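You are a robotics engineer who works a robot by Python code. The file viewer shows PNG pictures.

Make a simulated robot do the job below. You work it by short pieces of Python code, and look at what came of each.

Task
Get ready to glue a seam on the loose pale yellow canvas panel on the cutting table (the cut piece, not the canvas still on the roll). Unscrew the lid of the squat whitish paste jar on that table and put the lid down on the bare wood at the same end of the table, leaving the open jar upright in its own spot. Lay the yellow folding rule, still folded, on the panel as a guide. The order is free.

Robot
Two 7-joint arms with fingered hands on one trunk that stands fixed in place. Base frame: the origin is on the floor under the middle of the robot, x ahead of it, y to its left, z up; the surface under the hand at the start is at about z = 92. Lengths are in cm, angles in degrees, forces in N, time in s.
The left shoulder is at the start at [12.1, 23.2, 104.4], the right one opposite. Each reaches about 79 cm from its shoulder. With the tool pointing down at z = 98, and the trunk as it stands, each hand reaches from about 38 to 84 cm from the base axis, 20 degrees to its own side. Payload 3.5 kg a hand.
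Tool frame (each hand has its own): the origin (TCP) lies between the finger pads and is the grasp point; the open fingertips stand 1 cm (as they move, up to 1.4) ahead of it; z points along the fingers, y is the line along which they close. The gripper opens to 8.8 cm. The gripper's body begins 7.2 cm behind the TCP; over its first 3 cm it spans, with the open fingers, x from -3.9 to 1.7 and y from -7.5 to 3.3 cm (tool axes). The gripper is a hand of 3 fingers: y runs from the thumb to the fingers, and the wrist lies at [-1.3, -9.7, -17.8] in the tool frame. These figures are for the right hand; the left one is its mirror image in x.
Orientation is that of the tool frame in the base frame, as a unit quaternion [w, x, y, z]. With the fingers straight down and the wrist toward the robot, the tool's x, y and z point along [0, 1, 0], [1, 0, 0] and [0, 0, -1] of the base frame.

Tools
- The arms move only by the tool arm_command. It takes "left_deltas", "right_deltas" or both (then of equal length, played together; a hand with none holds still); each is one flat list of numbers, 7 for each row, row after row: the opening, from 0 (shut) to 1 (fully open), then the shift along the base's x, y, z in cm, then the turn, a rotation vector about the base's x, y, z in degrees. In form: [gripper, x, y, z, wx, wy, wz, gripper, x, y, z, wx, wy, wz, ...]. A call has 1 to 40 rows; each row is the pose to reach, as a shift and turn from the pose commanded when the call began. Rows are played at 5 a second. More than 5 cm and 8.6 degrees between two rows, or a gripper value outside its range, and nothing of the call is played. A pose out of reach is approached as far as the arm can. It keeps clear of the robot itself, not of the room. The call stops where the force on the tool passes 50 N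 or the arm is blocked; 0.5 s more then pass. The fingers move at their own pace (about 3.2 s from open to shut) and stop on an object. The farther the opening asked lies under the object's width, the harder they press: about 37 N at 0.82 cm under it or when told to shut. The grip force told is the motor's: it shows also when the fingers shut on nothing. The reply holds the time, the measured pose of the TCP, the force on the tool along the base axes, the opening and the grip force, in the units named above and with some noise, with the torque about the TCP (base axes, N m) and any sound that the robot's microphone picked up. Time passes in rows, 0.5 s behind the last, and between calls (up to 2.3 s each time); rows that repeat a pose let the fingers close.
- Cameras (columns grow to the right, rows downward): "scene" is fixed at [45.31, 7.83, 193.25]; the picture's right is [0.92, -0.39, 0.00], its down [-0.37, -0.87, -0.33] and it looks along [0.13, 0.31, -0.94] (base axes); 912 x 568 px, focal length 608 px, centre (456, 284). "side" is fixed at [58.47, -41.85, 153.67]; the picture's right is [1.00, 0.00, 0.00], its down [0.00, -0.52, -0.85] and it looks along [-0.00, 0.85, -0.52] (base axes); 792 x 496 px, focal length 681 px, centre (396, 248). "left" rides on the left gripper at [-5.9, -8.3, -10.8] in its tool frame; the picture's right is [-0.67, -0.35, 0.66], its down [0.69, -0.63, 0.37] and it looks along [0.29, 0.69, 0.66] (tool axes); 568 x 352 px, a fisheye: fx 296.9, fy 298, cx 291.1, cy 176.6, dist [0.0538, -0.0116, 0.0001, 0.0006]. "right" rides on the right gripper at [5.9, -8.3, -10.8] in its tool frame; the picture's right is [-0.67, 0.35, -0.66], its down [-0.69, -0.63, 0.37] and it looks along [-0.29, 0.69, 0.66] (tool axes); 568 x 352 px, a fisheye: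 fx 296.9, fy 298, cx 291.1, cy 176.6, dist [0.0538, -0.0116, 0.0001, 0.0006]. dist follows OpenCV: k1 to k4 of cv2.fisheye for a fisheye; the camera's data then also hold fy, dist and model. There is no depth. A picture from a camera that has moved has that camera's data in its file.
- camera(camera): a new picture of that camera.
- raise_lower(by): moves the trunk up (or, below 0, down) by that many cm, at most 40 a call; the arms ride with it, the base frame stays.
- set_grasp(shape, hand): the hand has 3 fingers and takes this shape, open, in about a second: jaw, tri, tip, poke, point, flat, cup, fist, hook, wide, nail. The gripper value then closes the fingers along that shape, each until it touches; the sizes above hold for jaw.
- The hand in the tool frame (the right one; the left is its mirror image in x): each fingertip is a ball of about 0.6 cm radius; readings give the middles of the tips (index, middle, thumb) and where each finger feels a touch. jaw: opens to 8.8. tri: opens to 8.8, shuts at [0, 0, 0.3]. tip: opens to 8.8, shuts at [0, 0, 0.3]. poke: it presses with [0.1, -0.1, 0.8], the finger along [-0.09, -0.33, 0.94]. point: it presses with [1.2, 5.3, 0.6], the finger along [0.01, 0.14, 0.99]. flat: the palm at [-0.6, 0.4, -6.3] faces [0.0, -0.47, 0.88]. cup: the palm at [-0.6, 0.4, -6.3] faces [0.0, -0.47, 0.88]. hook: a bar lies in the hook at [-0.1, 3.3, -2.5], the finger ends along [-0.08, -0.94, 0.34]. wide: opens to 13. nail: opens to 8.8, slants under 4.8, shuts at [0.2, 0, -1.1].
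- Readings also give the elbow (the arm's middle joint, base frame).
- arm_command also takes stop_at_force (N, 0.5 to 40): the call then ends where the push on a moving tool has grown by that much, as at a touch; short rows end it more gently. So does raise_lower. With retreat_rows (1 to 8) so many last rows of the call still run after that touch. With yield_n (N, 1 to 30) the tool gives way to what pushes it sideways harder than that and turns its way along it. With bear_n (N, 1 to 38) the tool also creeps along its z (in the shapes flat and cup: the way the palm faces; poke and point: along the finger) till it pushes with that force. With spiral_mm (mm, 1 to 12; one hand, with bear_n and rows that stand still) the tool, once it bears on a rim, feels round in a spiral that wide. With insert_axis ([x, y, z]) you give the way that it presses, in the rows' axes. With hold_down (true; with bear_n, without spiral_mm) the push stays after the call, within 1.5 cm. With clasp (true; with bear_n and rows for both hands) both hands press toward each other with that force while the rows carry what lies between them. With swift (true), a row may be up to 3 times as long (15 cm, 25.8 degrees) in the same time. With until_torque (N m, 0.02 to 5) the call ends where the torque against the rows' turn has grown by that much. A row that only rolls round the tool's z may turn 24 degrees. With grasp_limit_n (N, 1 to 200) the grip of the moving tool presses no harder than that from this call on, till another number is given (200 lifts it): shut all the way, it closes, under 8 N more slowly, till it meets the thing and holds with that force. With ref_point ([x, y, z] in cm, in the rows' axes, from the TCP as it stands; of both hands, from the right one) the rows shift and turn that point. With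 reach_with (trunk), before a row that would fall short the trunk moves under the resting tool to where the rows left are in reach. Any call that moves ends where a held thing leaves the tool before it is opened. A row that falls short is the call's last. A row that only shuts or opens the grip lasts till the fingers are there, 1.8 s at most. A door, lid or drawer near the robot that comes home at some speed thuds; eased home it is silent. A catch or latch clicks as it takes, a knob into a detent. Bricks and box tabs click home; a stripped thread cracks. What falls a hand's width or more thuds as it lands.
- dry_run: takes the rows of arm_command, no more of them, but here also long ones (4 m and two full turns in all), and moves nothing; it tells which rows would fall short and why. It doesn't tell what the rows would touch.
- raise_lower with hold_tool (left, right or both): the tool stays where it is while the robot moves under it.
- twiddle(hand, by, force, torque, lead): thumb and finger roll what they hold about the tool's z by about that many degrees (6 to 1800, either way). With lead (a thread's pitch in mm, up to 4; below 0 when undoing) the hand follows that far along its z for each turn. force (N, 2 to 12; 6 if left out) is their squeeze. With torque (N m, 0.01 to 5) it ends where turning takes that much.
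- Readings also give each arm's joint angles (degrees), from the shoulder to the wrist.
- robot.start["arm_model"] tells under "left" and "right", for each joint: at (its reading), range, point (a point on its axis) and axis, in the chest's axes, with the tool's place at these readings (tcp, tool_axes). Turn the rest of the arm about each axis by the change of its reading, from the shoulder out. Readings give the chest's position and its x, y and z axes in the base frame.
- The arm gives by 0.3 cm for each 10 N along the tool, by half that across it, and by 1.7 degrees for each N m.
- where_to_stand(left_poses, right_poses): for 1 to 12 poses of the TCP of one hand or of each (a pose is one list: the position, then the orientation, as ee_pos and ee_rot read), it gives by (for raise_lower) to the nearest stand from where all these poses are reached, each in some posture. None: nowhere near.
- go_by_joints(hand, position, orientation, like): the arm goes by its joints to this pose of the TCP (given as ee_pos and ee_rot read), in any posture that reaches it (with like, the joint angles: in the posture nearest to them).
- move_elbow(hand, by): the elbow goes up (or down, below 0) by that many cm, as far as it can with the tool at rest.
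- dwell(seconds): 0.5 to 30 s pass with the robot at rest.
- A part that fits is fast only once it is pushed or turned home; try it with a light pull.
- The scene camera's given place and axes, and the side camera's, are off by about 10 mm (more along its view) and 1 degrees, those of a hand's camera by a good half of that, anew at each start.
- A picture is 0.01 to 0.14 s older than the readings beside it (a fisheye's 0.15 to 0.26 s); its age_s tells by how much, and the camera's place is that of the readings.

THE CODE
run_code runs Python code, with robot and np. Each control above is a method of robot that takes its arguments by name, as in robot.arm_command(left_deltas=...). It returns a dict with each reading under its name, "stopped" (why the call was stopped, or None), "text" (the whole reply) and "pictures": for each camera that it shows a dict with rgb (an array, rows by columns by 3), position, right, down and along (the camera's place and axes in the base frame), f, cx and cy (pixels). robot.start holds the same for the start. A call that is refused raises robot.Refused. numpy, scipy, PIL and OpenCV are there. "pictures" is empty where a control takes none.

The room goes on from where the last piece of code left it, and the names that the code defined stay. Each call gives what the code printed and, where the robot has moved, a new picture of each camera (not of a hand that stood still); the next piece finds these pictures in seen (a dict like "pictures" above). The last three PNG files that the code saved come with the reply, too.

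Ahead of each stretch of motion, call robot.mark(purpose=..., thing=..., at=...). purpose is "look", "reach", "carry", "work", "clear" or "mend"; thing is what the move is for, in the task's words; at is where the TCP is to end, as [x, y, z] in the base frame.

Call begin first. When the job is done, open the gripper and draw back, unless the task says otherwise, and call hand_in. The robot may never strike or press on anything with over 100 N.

Request:
begin()

```text
The code runs in /workdir/runs/start0.
clock: 0.0
left_ee_pos: [42.86, 37.85, 121.54]
left_ee_rot: [0.001, 0.707, 0.707, 0.0]
left_wrist_force: [-0.4, 0.5, -0.2]
left_wrist_torque: [-0.01, -0.03, -0.01]
left_width: 8.77
left_gripper_force: 0.0
left_shape: jaw
left_fingertips: [[-0.42, 4.91, 0.15], [0.85, 5.05, 0.24], [-0.03, -5.04, 0.16]]
left_joint angles: [117.1, 98.1, -37.2, 95.6, 158.7, -148.1, 90.9]
left_elbow: [20.81, 49.92, 115.93]
right_ee_pos: [46.65, 4.24, 118.05]
right_ee_rot: [0.0, 0.707, 0.707, 0.0]
right_wrist_force: [-0.5, -0.5, 0.2]
right_wrist_torque: [-0.02, 0.01, 0.01]
right_width: 8.74
right_gripper_force: 0.0
right_shape: jaw
right_fingertips: [[0.54, 4.92, 0.16], [-0.91, 4.95, 0.27], [-0.03, -5.05, 0.06]]
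right_joint angles: [160.4, 41.7, -90.2, 85.3, -105.9, 107.1, -138.2]
right_elbow: [28.66, -24.37, 130.6]
trunk travel left (down, up): [-12.0, 33.4]
chest position: [6.15, 0.23, 103.34]
chest axes: [[0.9563, -0.0007, -0.2925], [0.0002, 1.0, -0.0015], [0.2925, 0.0014, 0.9563]]
at 0 s; pictures: scene, right, left, side
```

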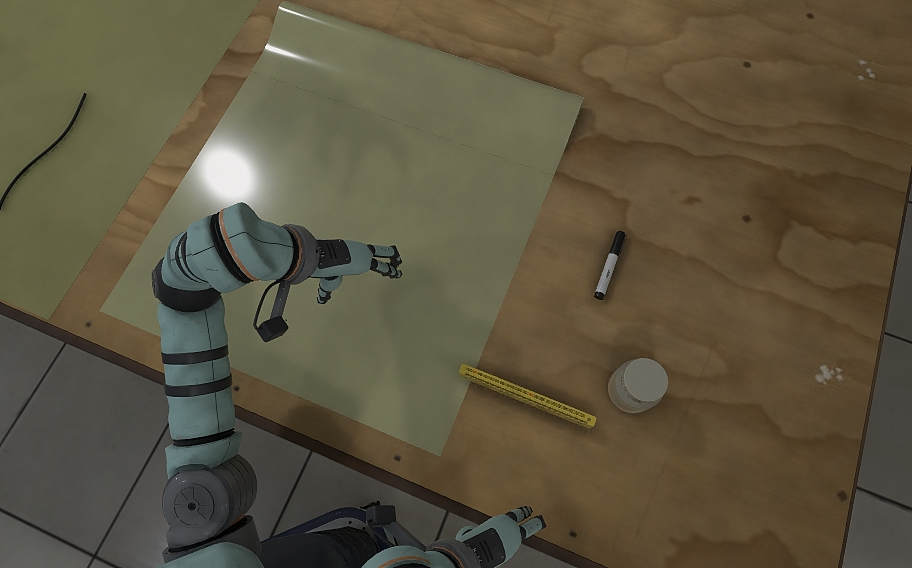

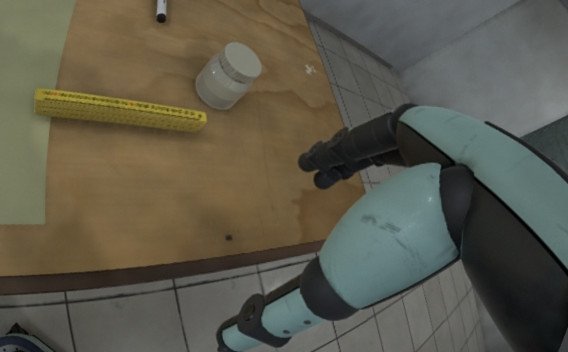

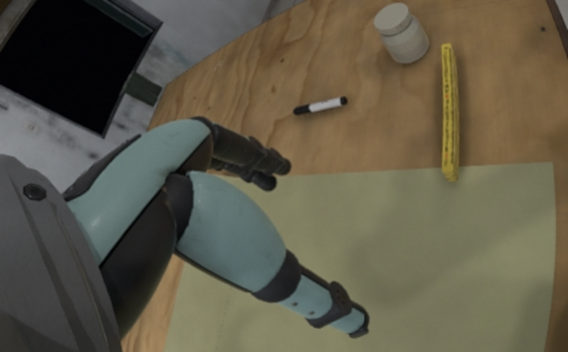

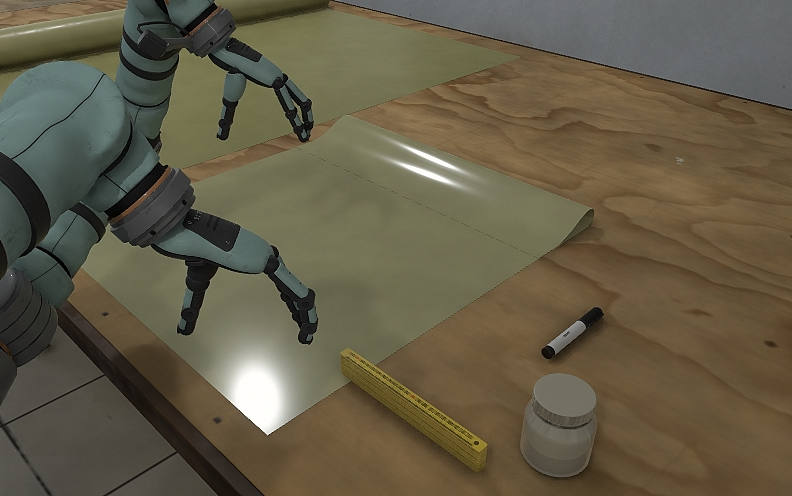

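```python
import numpy as np, cv2
from PIL import Image
S=robot.start
print(S.keys())
print(S['arm_model'])
P=S['pictures']
for k,v in P.items():
    print(k,{a:b for a,b in v.items() if a!='rgb'})
def crop(pic,x0,y0,x1,y1,s,name,grid=20):
    im=Image.fromarray(pic['rgb'][y0:y1,x0:x1]).resize(((x1-x0)*s,(y1-y0)*s),Image.BICUBIC)
    a=np.array(im).astype(float); a=np.clip(255*(a/255)**0.75,0,255).astype(np.uint8)
    if grid:
        for x in range((x0//grid+1)*grid,x1,grid):
            X=int((x-x0+0.5)*s); cv2.line(a,(X,0),(X,8),(255,0,0),1); cv2.putText(a,str(x),(X-12,20),0,0.4,(255,255,255),1)
        for y in range((y0//grid+1)*grid,y1,grid):
            Y=int((y-y0+0.5)*s); cv2.line(a,(0,Y),(8,Y),(255,0,0),1); cv2.putText(a,str(y),(10,Y+4),0,0.4,(255,255,255),1)
    Image.fromarray(a).save(name)
crop(P['side'],480,350,640,496,6,'a.png',10)
crop(P['scene'],580,335,700,445,8,'b.png',10)
crop(P['side'],320,330,510,490,5,'c.png',10)
```

```text
dict_keys(['stopped', 'text', 'clock', 'left_ee_pos', 'left_ee_rot', 'left_wrist_force', 'left_wrist_torque', 'left_width', 'left_gripper_force', 'left_shape', 'left_fingertips', 'left_joint angles', 'left_elbow', 'right_ee_pos', 'right_ee_rot', 'right_wrist_force', 'right_wrist_torque', 'right_width', 'right_gripper_force', 'right_shape', 'right_fingertips', 'right_joint angles', 'right_elbow', 'trunk travel left (down, up)', 'chest position', 'chest axes', 'pictures', 'arm_model'])
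{'left': {'at': [117.14, 98.07, -37.25, 95.58, 158.75, -148.14, 90.91], 'range': [[-66.0, 170.0], [-23.0, 147.0], [-147.0, 147.0], [2.0, 144.0], [-164.0, 164.0], [-164.0, 164.0], [-172.0, 172.0]], 'point': [[3.59, 17.14, 0.06], [5.35, 23.02, 2.85], [6.61, 31.35, 6.13], [10.03, 49.66, 16.4], [11.86, 47.9, 25.65], [14.8, 38.75, 42.54], [19.26, 38.76, 39.33]], 'axis': [[0.0015, -0.9549, -0.2969], [-0.4592, -0.2644, 0.8481], [-0.1393, -0.9215, -0.3627], [0.9763, -0.0665, -0.2059], [-0.1513, 0.4706, -0.8693], [-0.9121, 0.0129, -0.4097], [-0.8111, -0.0019, 0.5849]], 'slides': [False, False, False, False, False, False, False], 'tcp': [29.31, 37.52, 28.42], 'tool_axes': [[-0.0014, 1.0, 0.0013], [0.9553, 0.001, 0.2958], [0.2957, 0.0016, -0.9553]]}, 'right': {'at': [160.39, 41.73, -90.22, 85.33, -105.92, 107.06, -138.21], 'range': [[-66.0, 170.0], [-23.0, 147.0], [-147.0, 147.0], [2.0, 144.0], [-164.0, 164.0], [-164.0, 164.0], [-172.0, 172.0]], 'point': [[3.61, -17.46, 0.01], [4.27, -23.06, 3.7], [7.0, -24.37, 12.21], [13.77, -24.58, 32.38], [16.13, -16.36, 36.73], [19.36, 2.48, 40.27], [23.82, 2.49, 37.05]], 'axis': [[-0.0006, -0.9558, 0.2941], [0.9432, -0.0983, -0.3174], [0.302, -0.1448, 0.9423], [-0.9426, 0.1021, 0.3178], [0.1664, 0.9691, 0.182], [0.0661, 0.6474, -0.7593], [0.8101, 0.0022, -0.5863]], 'slides': [False, False, False, False, False, False, False], 'tcp': [33.85, 3.79, 26.13], 'tool_axes': [[-0.0012, 1.0, 0.0022], [0.9558, 0.0005, 0.2941], [0.2941, 0.0024, -0.9558]]}}
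scene {'position': array([ 45.31,   7.83, 193.25]), 'right': array([ 0.9204, -0.3909,  0.    ]), 'down': array([-0.3685, -0.8675, -0.3342]), 'along': array([ 0.1306,  0.3076, -0.9425]), 'f': 607.7, 'cx': 456.0, 'cy': 284.0, 'age_s': 0.1}
right {'position': array([ 38.39,  10.09, 128.83]), 'right': array([ 0.3506, -0.6695,  0.6549]), 'down': array([-0.6296, -0.6861, -0.3643]), 'along': array([ 0.6932, -0.2847, -0.6621]), 'f': 296.9, 'cx': 291.1, 'cy': 176.6, 'fy': 298.0, 'dist': array([ 0.0538, -0.0116,  0.0001,  0.0006]), 'model': 'fisheye', 'age_s': 0.234}
left {'position': array([ 34.44,  32.01, 132.26]), 'right': array([-0.3488, -0.6705, -0.6548]), 'down': array([-0.6299,  0.685 , -0.3659]), 'along': array([ 0.6939,  0.2849, -0.6613]), 'f': 296.9, 'cx': 291.1, 'cy': 176.6, 'fy': 298.0, 'dist': array([ 0.0538, -0.0116,  0.0001,  0.0006]), 'model': 'fisheye', 'age_s': 0.201}
side {'position': array([ 58.47, -41.85, 153.67]), 'right': array([1.    , 0.0041, 0.    ]), 'down': array([ 0.0022, -0.5245, -0.8514]), 'along': array([-0.0035,  0.8514, -0.5245]), 'f': 681.4, 'cx': 396.0, 'cy': 248.0, 'age_s': 0.098}
at 0 s; pictures: a.png, b.png, c.png
```

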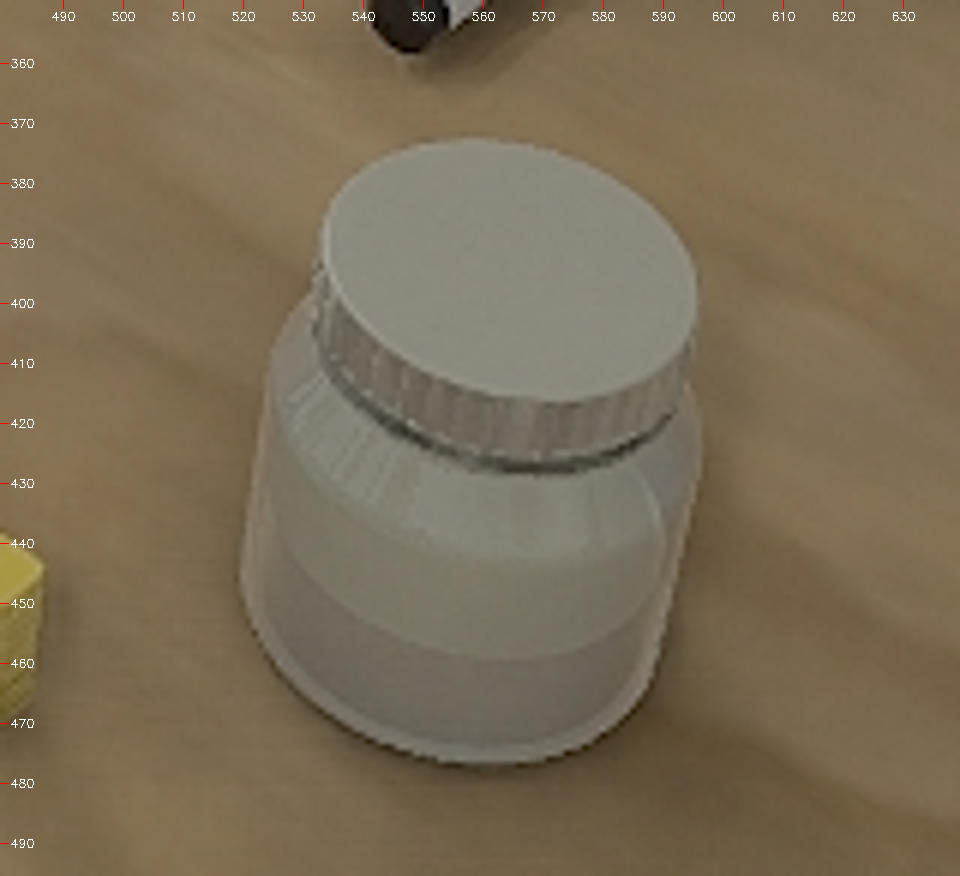

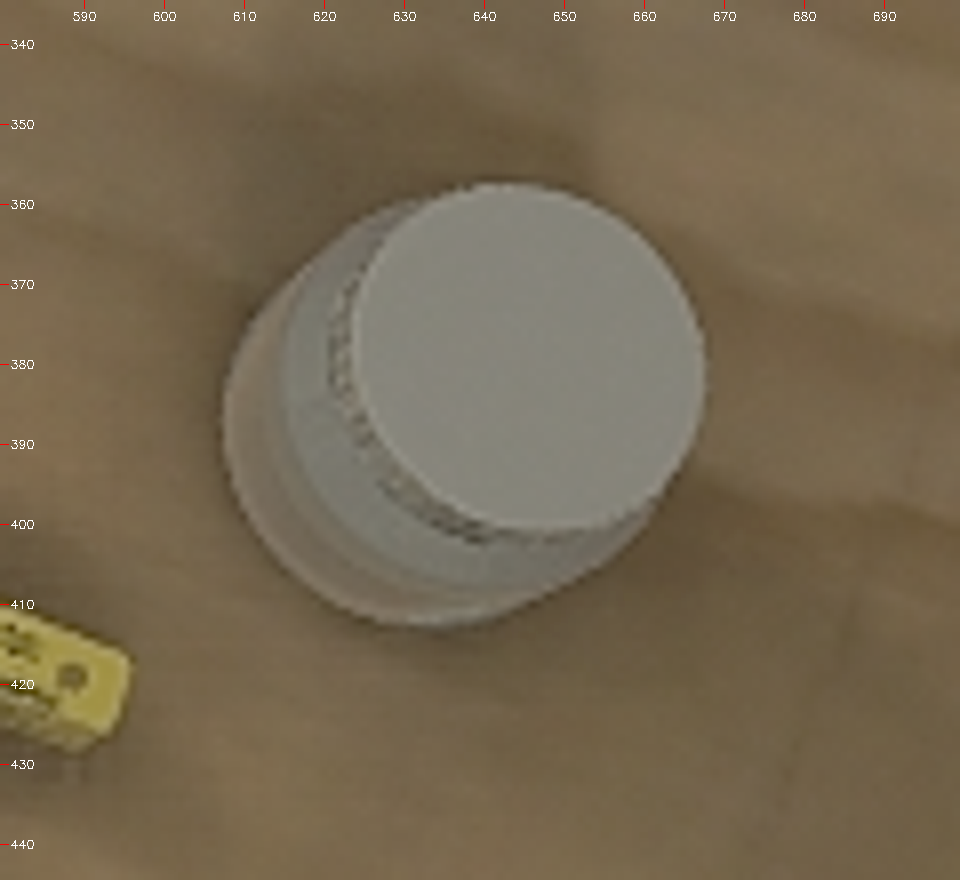

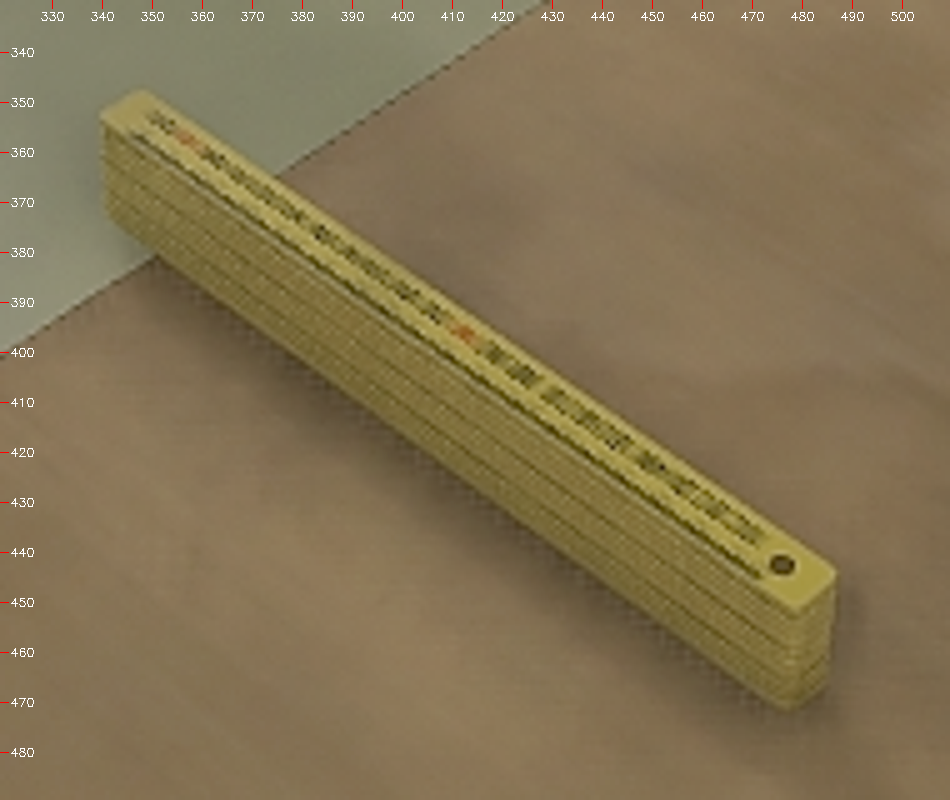

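```python
crop(P['right'],180,25,290,140,8,'a.png',10)
crop(P['left'],360,0,480,100,8,'b.png',10)
crop(P['scene'],430,345,610,470,5,'c.png',10)
```

```text
at 0 s; pictures: a.png, b.png, c.png
```

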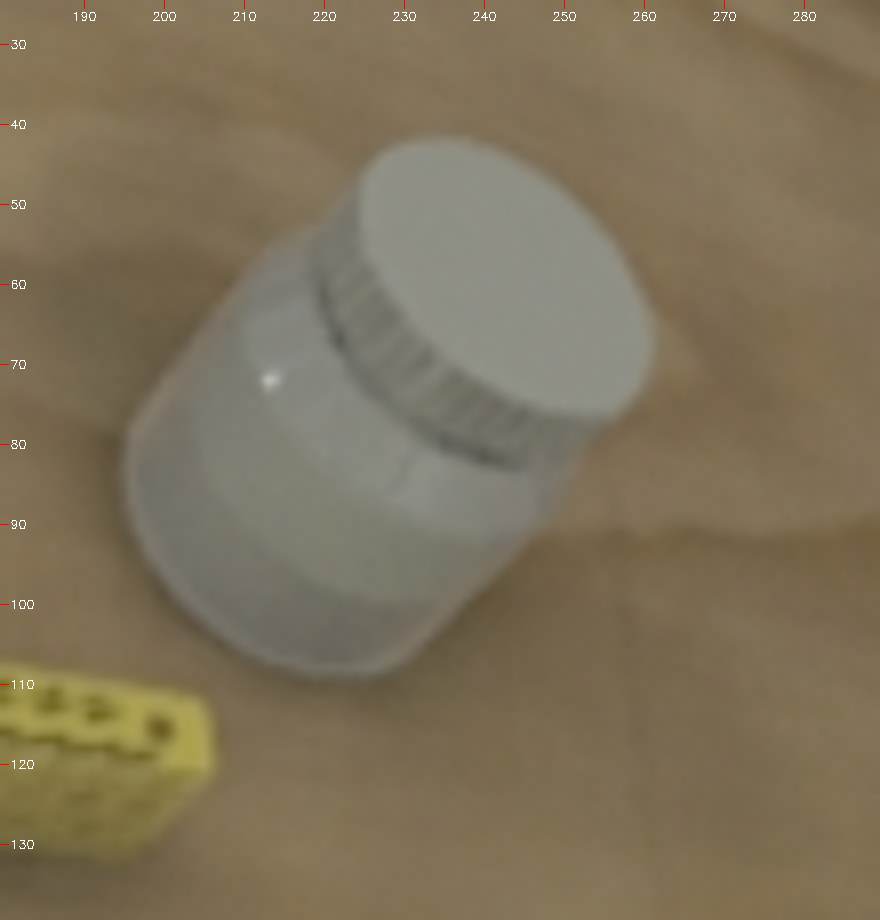

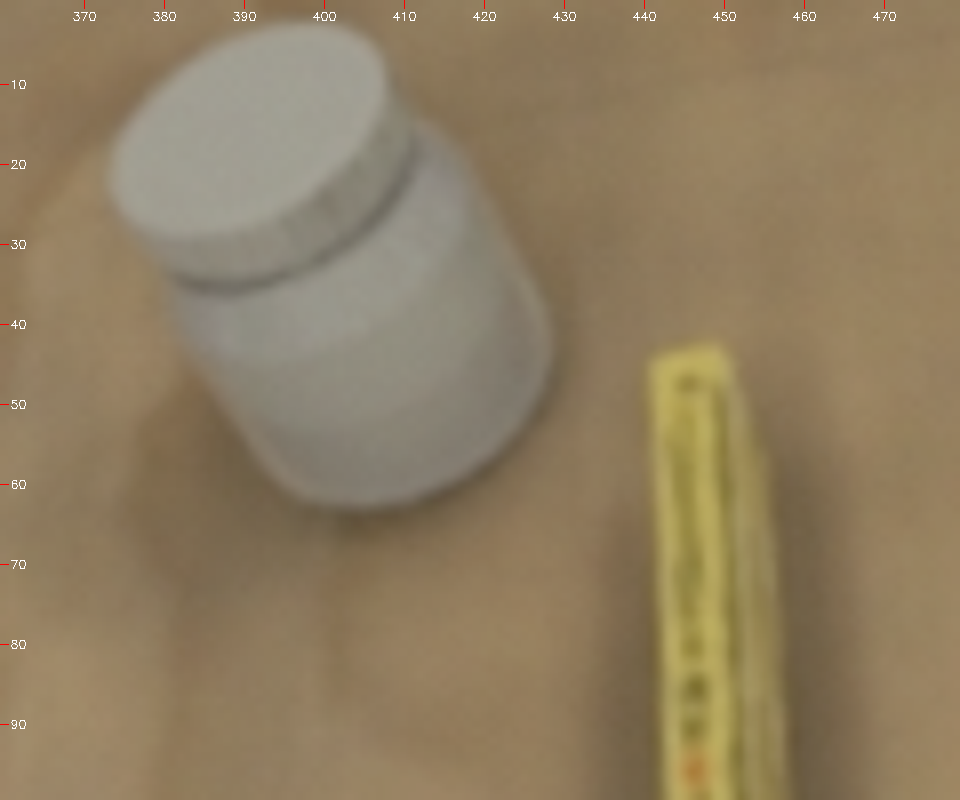

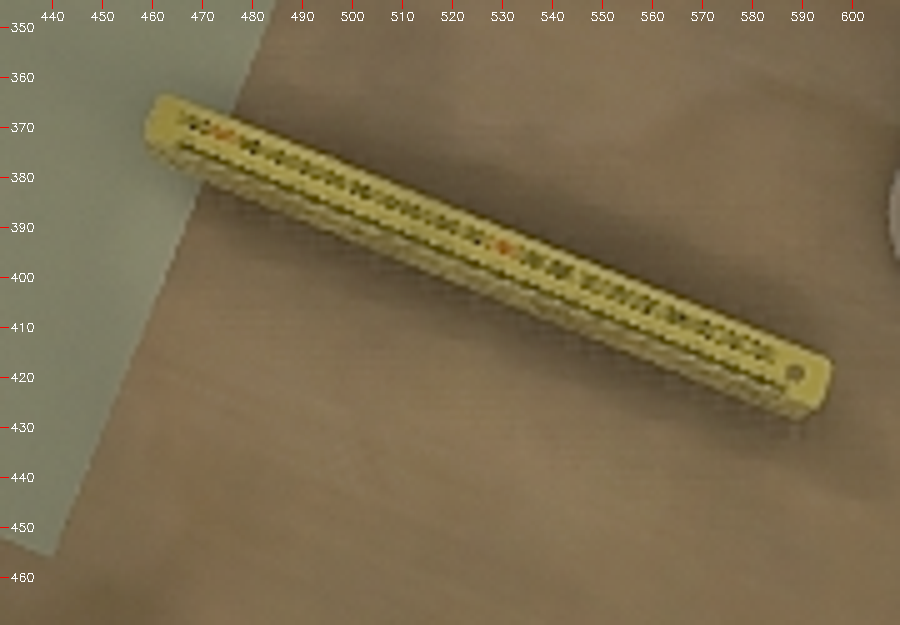

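```python
from scipy.spatial.transform import Rotation as R
from scipy.optimize import least_squares
np.set_printoptions(precision=2,suppress=True,linewidth=160)
def camR(c):
    M=np.array([c['right'],c['down'],c['along']]).T
    U,_,Vt=np.linalg.svd(M); return U@Vt
def ray(c,uv):
    if c.get('model')=='fisheye':
        K=np.array([[c['f'],0,c['cx']],[0,c['fy'],c['cy']],[0,0,1]])
        p=cv2.fisheye.undistortPoints(np.array([[uv]],float),K,np.array(c['dist'],float))[0,0]
        d=np.array([p[0],p[1],1])
    else: d=np.array([(uv[0]-c['cx'])/c['f'],(uv[1]-c['cy'])/c['f'],1])
    d=camR(c)@d; return np.array(c['position'],float),d/np.linalg.norm(d)
def proj(c,X):
    X=np.atleast_2d(X); p=(X-c['position'])@camR(c)
    if c.get('model')=='fisheye':
        r=np.hypot(p[:,0],p[:,1]); th=np.arctan2(r,p[:,2]); k=c['dist']
        td=th*(1+k[0]*th**2+k[1]*th**4+k[2]*th**6+k[3]*th**8)
        return np.c_[c['f']*td*p[:,0]/r+c['cx'],c['fy']*td*p[:,1]/r+c['cy']]
    return np.c_[c['f']*p[:,0]/p[:,2]+c['cx'],c['f']*p[:,1]/p[:,2]+c['cy']]
def onz(c,uv,z):
    o,d=ray(c,uv); return o+d*(z-o[2])/d[2]
def tri(obs):
    A=np.zeros((3,3));b=np.zeros(3)
    for c,uv in obs:
        o,d=ray(c,uv);M=np.eye(3)-np.outer(d,d);A+=M;b+=M@o
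    X=np.linalg.solve(A,b)
    return X,[np.round(proj(c,X)[0]-uv,1) for c,uv in obs]
pts={
'lid':dict(side=(564.4,394.3),scene=(645.6,379),right=(243,59),left=(390.3,15.5)),
'rivet':dict(side=(476,442.5),scene=(588.6,419),right=(199.5,115.5),left=(445.5,47.4)),
'red10':dict(side=(412,396),scene=(530.5,394),left=(446.2,95.8)),
'corner':dict(side=(268.5,434.5),scene=(440,455.5),right=(45,223),left=(553,162)),
'screw1':dict(scene=(572,534),right=(229,237.5),left=(543,29)),
}
for k,v in pts.items():
    print(k,*tri([(P[c],uv) for c,uv in v.items()]))
    z=tri([(P[c],uv) for c,uv in v.items()])[0][2]
    print('   ',{c:onz(P[c],uv,z)[:2] for c,uv in v.items()})
for n,uv in dict(pNL=(100,312),pNR=(440,455),pFR=(583,97),pFL=(281,2),seamL=(256,73),seamR=(553,173),tab1=(0,303),tab2=(600,567),tabR1=(841,567),tabR2=(911,175),pen1=(599,297),pen2=(621,233)).items():
    print(n,onz(P['scene'],uv,92))
```

```text
lid [ 77.8   13.91 100.99] [array([ 9.2, -4.2]), array([-9.8, -6.3]), array([3.8, 7.4]), array([ 1.1, -1.6])]
    {'side': array([76.65, 13.25]), 'scene': array([78.72, 12.47]), 'right': array([78.45, 15.24]), 'left': array([77.69, 14.3 ])}
rivet [68.39 12.08 95.21] [array([10.3, -3. ]), array([-9.6, -5.8]), array([4.9, 6.8]), array([ 1.7, -1.3])]
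    {'side': array([67.19, 11.63]), 'scene': array([69.38, 10.68]), 'right': array([68.64, 13.33]), 'left': array([68.46, 12.46])}
red10 [61.45 18.78 95.24] [array([10.8,  0.8]), array([-8.8, -2.5]), array([ 4.3, -3.8])]
    {'side': array([60.16, 18.9 ]), 'scene': array([62.58, 17.86]), 'left': array([61.53, 19.67])}
corner [44.07 16.23 91.75] [array([ 9.8, -1.8]), array([-11.4,  -3.7]), array([10. ,  4.9]), array([ 2.2, -1.6])]
    {'side': array([42.94, 15.94]), 'scene': array([45.55, 14.98]), 'right': array([43.64, 17.46]), 'left': array([44.17, 16.6 ])}
screw1 [60.21 -3.51 89.44] [array([-1.4, -3.6]), array([4. , 3.2]), array([-0.7,  1.2])]
    {'scene': array([60.18, -4.08]), 'right': array([60.19, -2.68]), 'left': array([60.25, -3.83])}
pNL [ 0.33 60.33 92.  ]
pNR [45.57 15.04 92.  ]
pFR [97.93 67.26 92.  ]
pFL [ 50.01 113.62  92.  ]
seamL [39.88 98.18 92.  ]
seamR [84.92 54.2  92.  ]
tab1 [-15.42  68.8   92.  ]
tab2 [61.64 -9.6  92.  ]
tabR1 [ 95.3  -23.89  92.  ]
tabR2 [146.93  27.39  92.  ]
pen1 [81.49 28.84 92.  ]
pen2 [90.87 38.2  92.  ]
at 0 s; pictures: none, as the robot has not moved
```

```python
def Rq(q): return R.from_quat([q[1],q[2],q[3],q[0]])
def qR(r):
    q=r.as_quat(); return [float(q[3]),float(q[0]),float(q[1]),float(q[2])]
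def tips(s,h): return np.array(s[h+'_ee_pos'])+Rq(s[h+'_ee_rot']).apply(np.array(s[h+'_fingertips']))
def cropm(pic,x0,y0,x1,y1,s,marks=[],grid=10,g=0.6):
    im=Image.fromarray(pic['rgb']).crop((x0,y0,x1,y1)).resize(((x1-x0)*s,(y1-y0)*s),Image.BICUBIC)
    a=np.array(im).astype(float); a=np.clip(255*(a/255)**g,0,255).astype(np.uint8)
    if grid:
        for x in range((x0//grid+1)*grid,x1,grid):
            X=int((x-x0+0.5)*s); cv2.line(a,(X,0),(X,8),(255,0,0),1); cv2.putText(a,str(x),(X-12,20),0,0.4,(255,255,255),1)
        for y in range((y0//grid+1)*grid,y1,grid):
            Y=int((y-y0+0.5)*s); cv2.line(a,(0,Y),(8,Y),(255,0,0),1); cv2.putText(a,str(y),(10,Y+4),0,0.4,(255,255,255),1)
    for m in marks:
        cv2.circle(a,(int((m[0]-x0+.5)*s),int((m[1]-y0+.5)*s)),2,(255,0,0),-1)
    return a
out=[]
for c in ['scene','side']:
    row=[]
    for h in ['left','right']:
        uv=proj(P[c],tips(S,h)); print(c,h,uv)
        m=uv[[0,2]].mean(0).astype(int)
        row.append(cropm(P[c],m[0]-80,m[1]-45,m[0]+80,m[1]+35,7,uv))
    Image.fromarray(np.vstack(row)).save(c+'.png')
row=[]
for h in ['left','right']:
    uv=proj(P[h],tips(S,h)); print(h,uv)
    m=uv[[0,2]].mean(0).astype(int)
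    row.append(cropm(P[h],m[0]-80,130,m[0]+80,352,4,uv))
Image.fromarray(np.hstack(row)).save('h.png')
```

```text
scene left [[382.7  263.74]
 [380.29 255.08]
 [307.13 290.11]]
scene right [[515.62 502.75]
 [521.02 514.85]
 [438.49 543.95]]
side left [[312.31 134.02]
 [314.57 130.84]
 [232.79 132.88]]
side right [[317.85 317.79]
 [316.53 329.38]
 [199.99 320.65]]
left [[271.8  164.85]
 [258.93 178.29]
 [341.51 320.26]]
right [[307.86 165.45]
 [321.99 182.18]
 [240.78 324.42]]
at 0 s; pictures: scene.png, side.png, h.png
```

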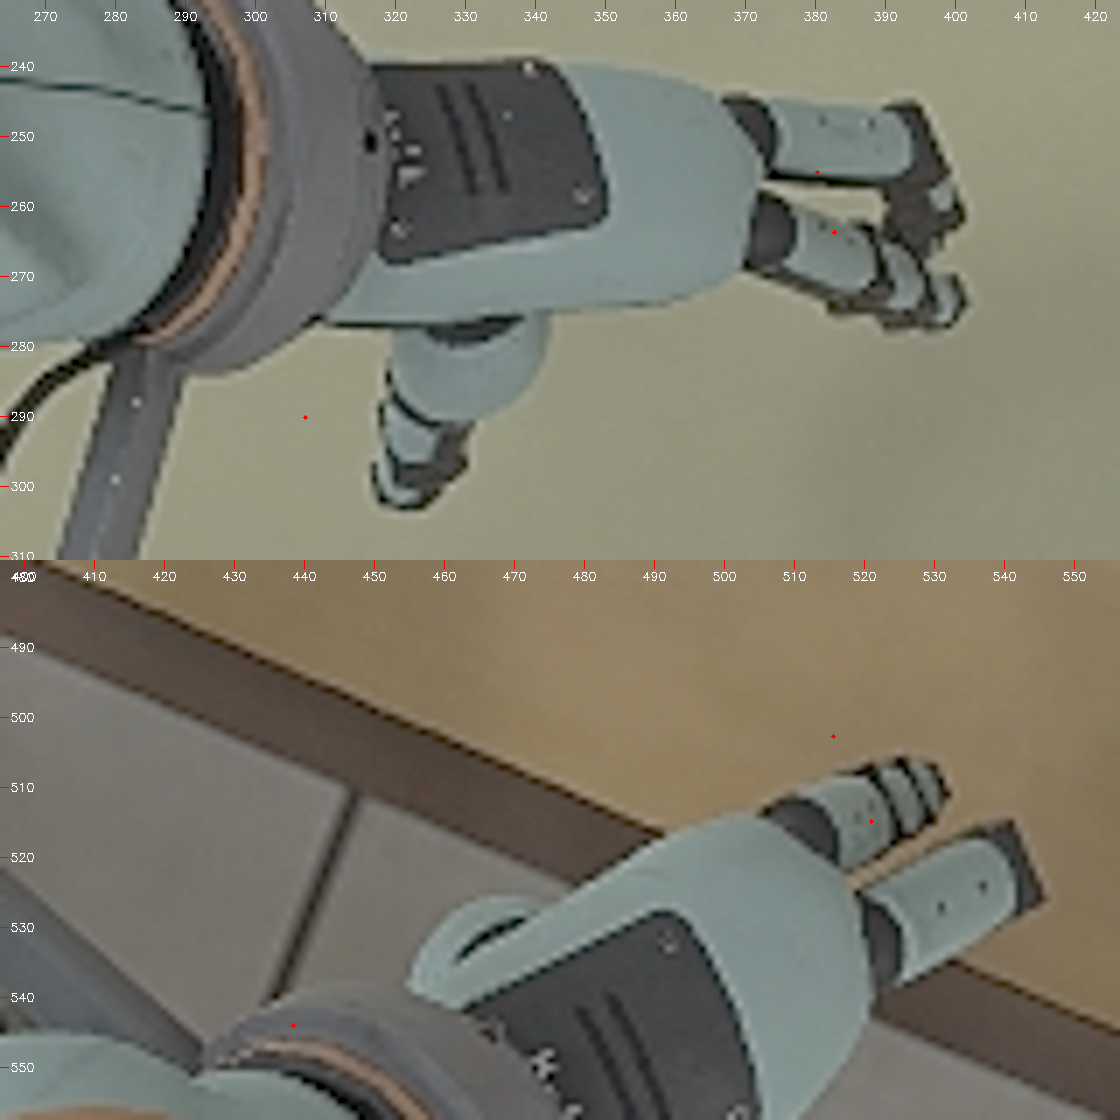

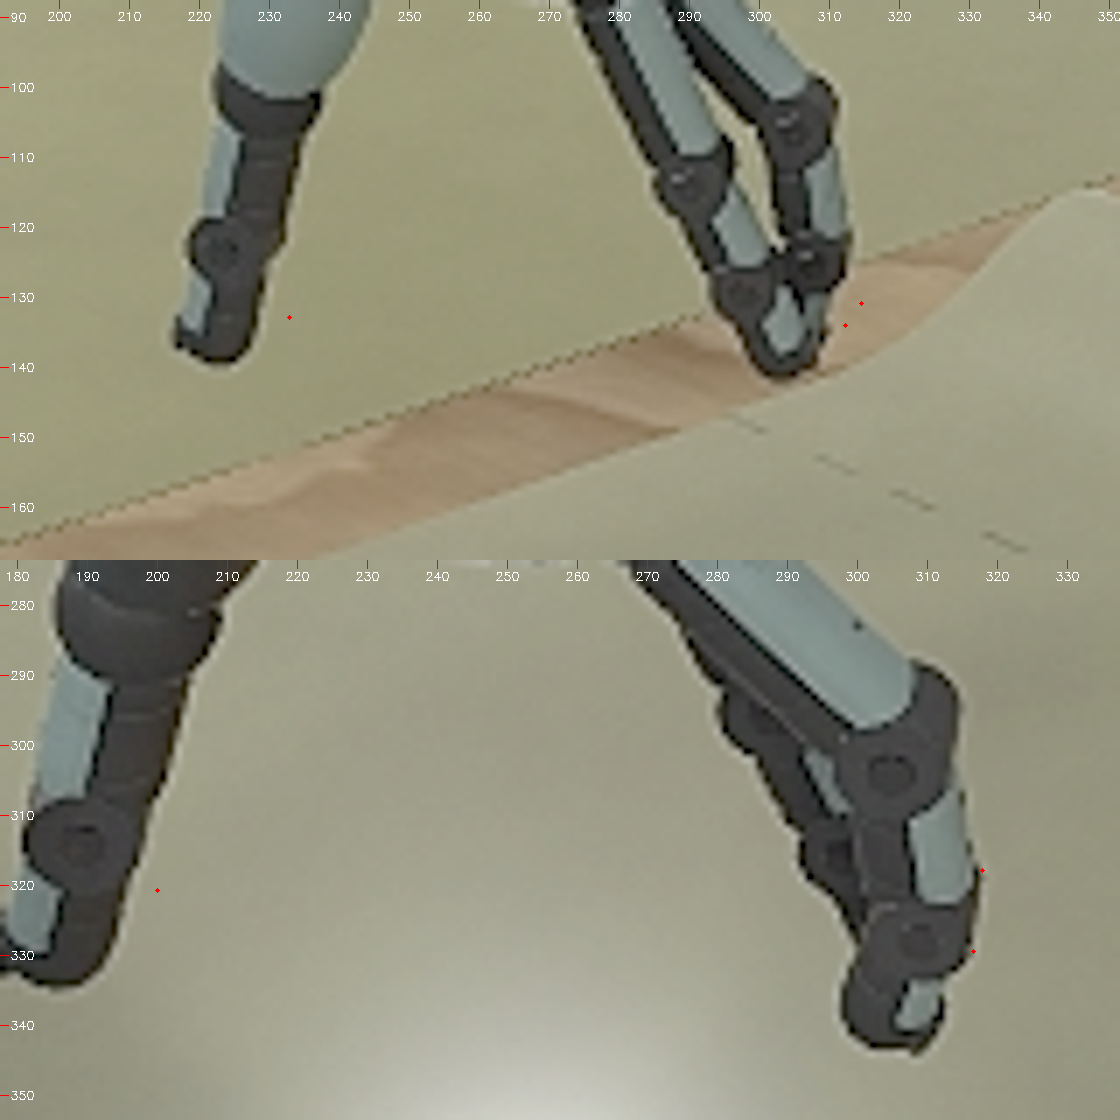

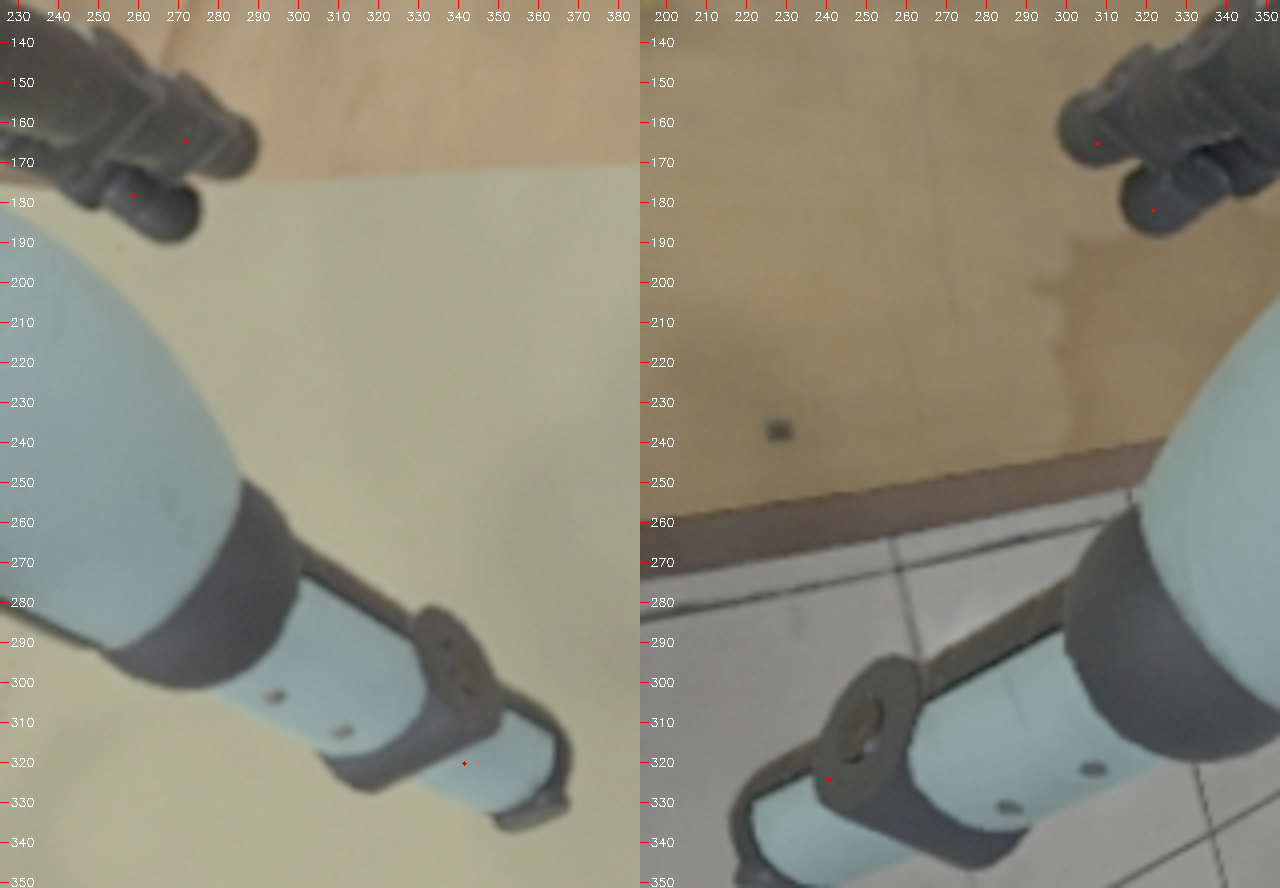

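```python
def tile(items,name,w=24,s=7,cols=4):
    T=[]
    for pic,uv in items:
        x,y=int(uv[0]),int(uv[1]); T.append(cropm(pic,x-w,y-w,x+w,y+w,s,[uv]))
    while len(T)%cols: T.append(np.zeros_like(T[0]))
    Image.fromarray(np.vstack([np.hstack(T[i:i+cols]) for i in range(0,len(T),cols)])).save(name)
feat={
'corner':dict(side=(268.5,434.5),scene=(440,455.5),right=(45,223),left=(553,162)),
'penend':dict(side=(548,352.5),scene=(599,296),right=(161,18),left=(344,101)),
'screw1':dict(scene=(572,534),right=(228.2,237),left=(543,29)),
'screw2':dict(scene=(397,458),side=(217,420)),
'screw3':dict(scene=(237,388),side=(106,314)),
'paint':dict(scene=(829,374),right=(310,69)),
}
tile([(P[c],uv) for k,v in feat.items() for c,uv in v.items()],'a.png',w=20)
```

```text
at 0 s; pictures: a.png
```

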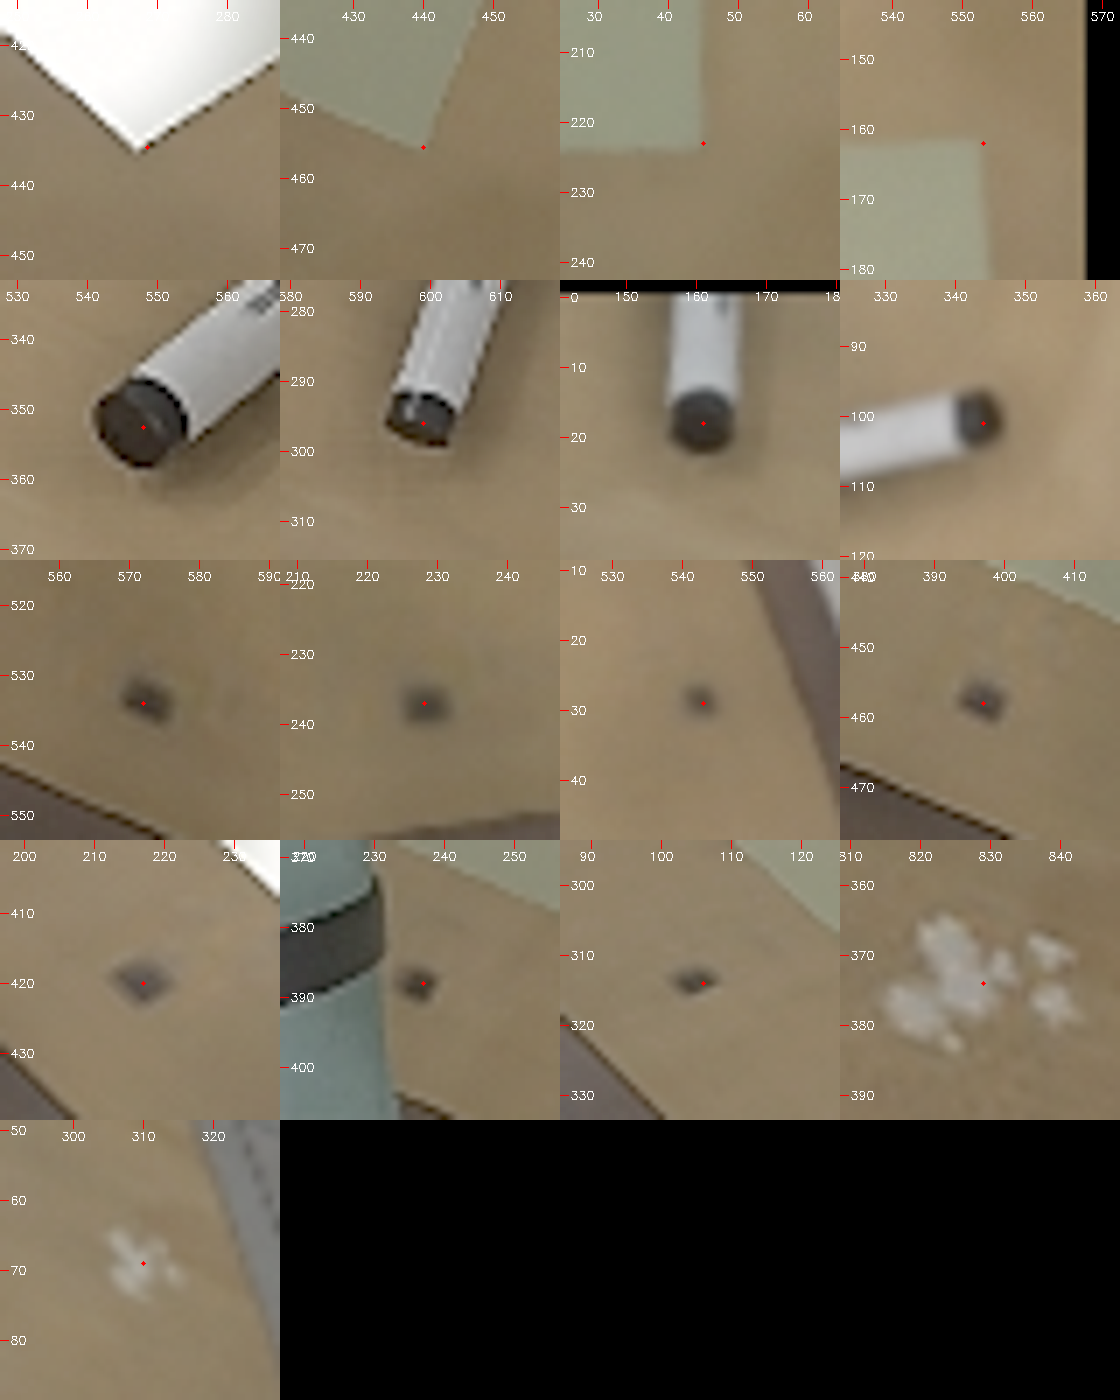

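```python
F={
'lid':(None,dict(side=(564.4,394.3),scene=(645.6,379),right=(243,59),left=(390.3,15.5))),
'rivet':(None,dict(side=(476,442.5),scene=(588.6,419),right=(199.5,115.5),left=(445.5,47.4))),
'red10':(None,dict(side=(412,396),scene=(530.5,394),left=(446.2,95.8))),
'corner':(0.05,dict(side=(267.3,435.3),scene=(440,455.8),right=(45,223.8),left=(552.6,161.3))),
'penend':(0.85,dict(side=(546.5,353),scene=(598.5,297),right=(160.7,18.5),left=(344.2,100.5))),
'screw1':(0,dict(scene=(572.4,533.9),right=(228.4,237.2),left=(542.6,28.6))),
'screw2':(0,dict(scene=(396.9,457.6),side=(216.8,419.8))),
'screw3':(0,dict(scene=(236.2,388.2),side=(104.8,313.8))),
'paint':(0,dict(scene=(825.5,374),right=(309.3,69))),
}
tl,tr=tips(S,'left'),tips(S,'right')
K=[('side',tl[2],(223,135),1),('side',tl[0],(303.3,137.3),1),('side',tr[2],(186.5,328),1.2),('side',tr[1],(304,337.3),1.2),
('scene',tl[2],(321.5,298.5),1.5),('scene',tl[0],(397,273.5),1.5),
('left',tl[0],(282,166.3),2),('left',tl[1],(267.5,182),2),('left',tl[2],(354,318),4),
('right',tr[0],(306.8,162),2),('right',tr[1],(322.5,179.5),2),('right',tr[2],(231,332),4)]
CN=['scene','side','left','right']
def corr(c,p):
    c=dict(c); M=camR(c)
    c['position']=np.array(c['position'])+M@p[:3]
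    M=M@R.from_rotvec(np.radians(p[3:])).as_matrix()
    c['right'],c['down'],c['along']=M.T; return c
names=list(F)
def res(x):
    C={n:corr(P[n],x[6*i:6*i+6]) for i,n in enumerate(CN)}
    r=[]
    for i,n in enumerate(CN):
        s=np.array([.7,.7,1.2,.7,.7,.7])*(1 if i<2 else .55)
        r+=list(x[6*i:6*i+6]/s)
    zt=x[24]; r.append((zt-92)/1.)
    for j,k in enumerate(names):
        X=x[25+3*j:28+3*j]
        if F[k][0] is not None: r.append((X[2]-zt-F[k][0])/.05)
        for c,uv in F[k][1].items(): r+=list((proj(C[c],X)[0]-uv)/.6)
    for c,X,uv,s in K: r+=list((proj(C[c],X)[0]-uv)/s)
    return np.array(r)
x0=np.r_[np.zeros(24),92,np.concatenate([tri([(P[c],uv) for c,uv in F[k][1].items()])[0] for k in names])]
sol=least_squares(res,x0); x=sol.x
sd=np.sqrt(np.diag(np.linalg.inv(sol.jac.T@sol.jac)))
print(sol.cost,x[:24].reshape(4,6),x[24],sd[24])
for j,k in enumerate(names): print(k,x[25+3*j:28+3*j],sd[25+3*j:28+3*j])
print(sol.fun[25:])
CP={n:x[6*i:6*i+6].copy() for i,n in enumerate(CN)}
C0={n:corr(P[n],CP[n]) for n in CN}
ZT=x[24]
```

```text
12.153195656653864 [[-0.39 -0.43 -1.12  0.56 -0.94 -0.32]
 [ 0.22 -0.42  0.91  0.17  0.6  -0.4 ]
 [-0.65 -0.19 -0.25 -0.23  0.45  0.06]
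 [ 0.13  0.09  1.17 -0.3   0.04  0.04]] 92.12681435253424 0.1924755543607365
lid [ 77.77  14.37 101.18] [0.19 0.13 0.16]
rivet [68.31 12.55 95.59] [0.16 0.12 0.18]
red10 [61.37 19.73 95.66] [0.14 0.12 0.18]
corner [44.15 16.61 92.17] [0.1  0.11 0.19]
penend [80.03 31.   92.99] [0.23 0.17 0.2 ]
screw1 [58.88 -2.07 92.12] [0.17 0.16 0.2 ]
screw2 [37.62 19.06 92.13] [0.12 0.14 0.2 ]
screw3 [16.38 40.12 92.13] [0.2  0.21 0.2 ]
paint [109.3    4.15  92.13] [0.42 0.22 0.2 ]
[-0.11  0.16 -0.1   0.2   0.37 -0.27 -0.22  0.34 -0.12 -0.05  0.16 -0.02  0.21 -0.01  0.04  0.26  0.44 -0.16 -0.3  -0.02  0.43  0.03 -0.18 -0.12 -0.31 -0.34
  0.62  0.17 -0.17 -0.34 -0.1   0.23  0.23  0.08 -0.2  -0.64  0.15  0.39  0.57  0.26 -0.11  0.02 -0.24 -0.22  0.05  0.19 -0.53 -0.04  0.02  0.08  0.01 -0.08
 -0.01  0.03 -0.   -0.02 -0.02  0.11  0.21  0.06 -0.6   0.16 -0.43  0.64 -0.09  0.21 -0.52 -0.27  0.6   0.02  0.85  0.02 -0.02 -0.35 -0.9   0.29 -0.17 -0.96
 -0.16  0.33 -0.1  -0.27 -0.38 -0.05  0.35  0.76]
at 0 s; pictures: none, as the robot has not moved
```

```python
JX,JY=77.77,14.37
def circ(r,z,n=60,c=None):
    c=c if c is not None else (JX,JY)
    t=np.linspace(0,2*np.pi,n,endpoint=False); return np.c_[c[0]+r*np.cos(t),c[1]+r*np.sin(t),np.full(n,z)]
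M=np.vstack([circ(3.3,101.18),circ(3.3,99.6),circ(4.05,92.2),circ(4.05,97.6)])
Image.fromarray(cropm(P['side'],500,360,620,490,7,proj(C0['side'],M))).save('a.png')
Image.fromarray(np.hstack([cropm(P['right'],185,30,275,120,7,proj(C0['right'],M)),cropm(P['scene'],590,340,680,430,7,proj(C0['scene'],M))])).save('b.png')
for n,(a,b) in dict(FLfar=((347.8,347),(462.3,363)),FLnear=((339.3,352.2),(458,372)),Rfar=((487,443.5),(596.3,416.8)),Rnear=((479,452),(593,426))).items():
    print(n,tri([(C0['side'],a),(C0['scene'],b)]))
for n,uv in dict(pNL=(100,312),pNR=(440,455),pFR=(583,97),pFL=(281,2),seamL=(256,73),seamR=(553,173),tab1=(0,303),tab2=(600,567),tabR1=(841,567),tabR2=(911,175),pen1=(599,297),pen2=(621,233)).items():
    print(n,onz(C0['scene'],uv,ZT))
print(onz(C0['side'],(477.5,472),ZT))
```

```text
FLfar (array([53.12, 28.66, 95.72]), [array([ 0.2, -0. ]), array([-0.1,  0.1])])
FLnear (array([51.99, 27.56, 95.73]), [array([-0.6,  0.1]), array([ 0.4, -0.2])])
Rfar (array([69.55, 12.39, 95.62]), [array([ 0.2, -0.1]), array([-0.2,  0.1])])
Rnear (array([68.51, 11.31, 95.44]), [array([-0.2,  0.1]), array([ 0.1, -0.1])])
pNL [-2.5  62.65 92.13]
pNR [44.25 16.77 92.13]
pFR [96.81 70.35 92.13]
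pFL [ 47.72 118.04  92.13]
seamL [ 37.5  101.96  92.13]
seamR [83.72 56.91 92.13]
tab1 [-18.85  71.3   92.13]
tab2 [60.7  -7.9  92.13]
tabR1 [ 94.49 -21.78  92.13]
tabR2 [145.97  30.21  92.13]
pen1 [80.4  31.09 92.13]
pen2 [89.8  40.67 92.13]
[68.62 11.39 92.13]
at 0 s; pictures: a.png, b.png
```

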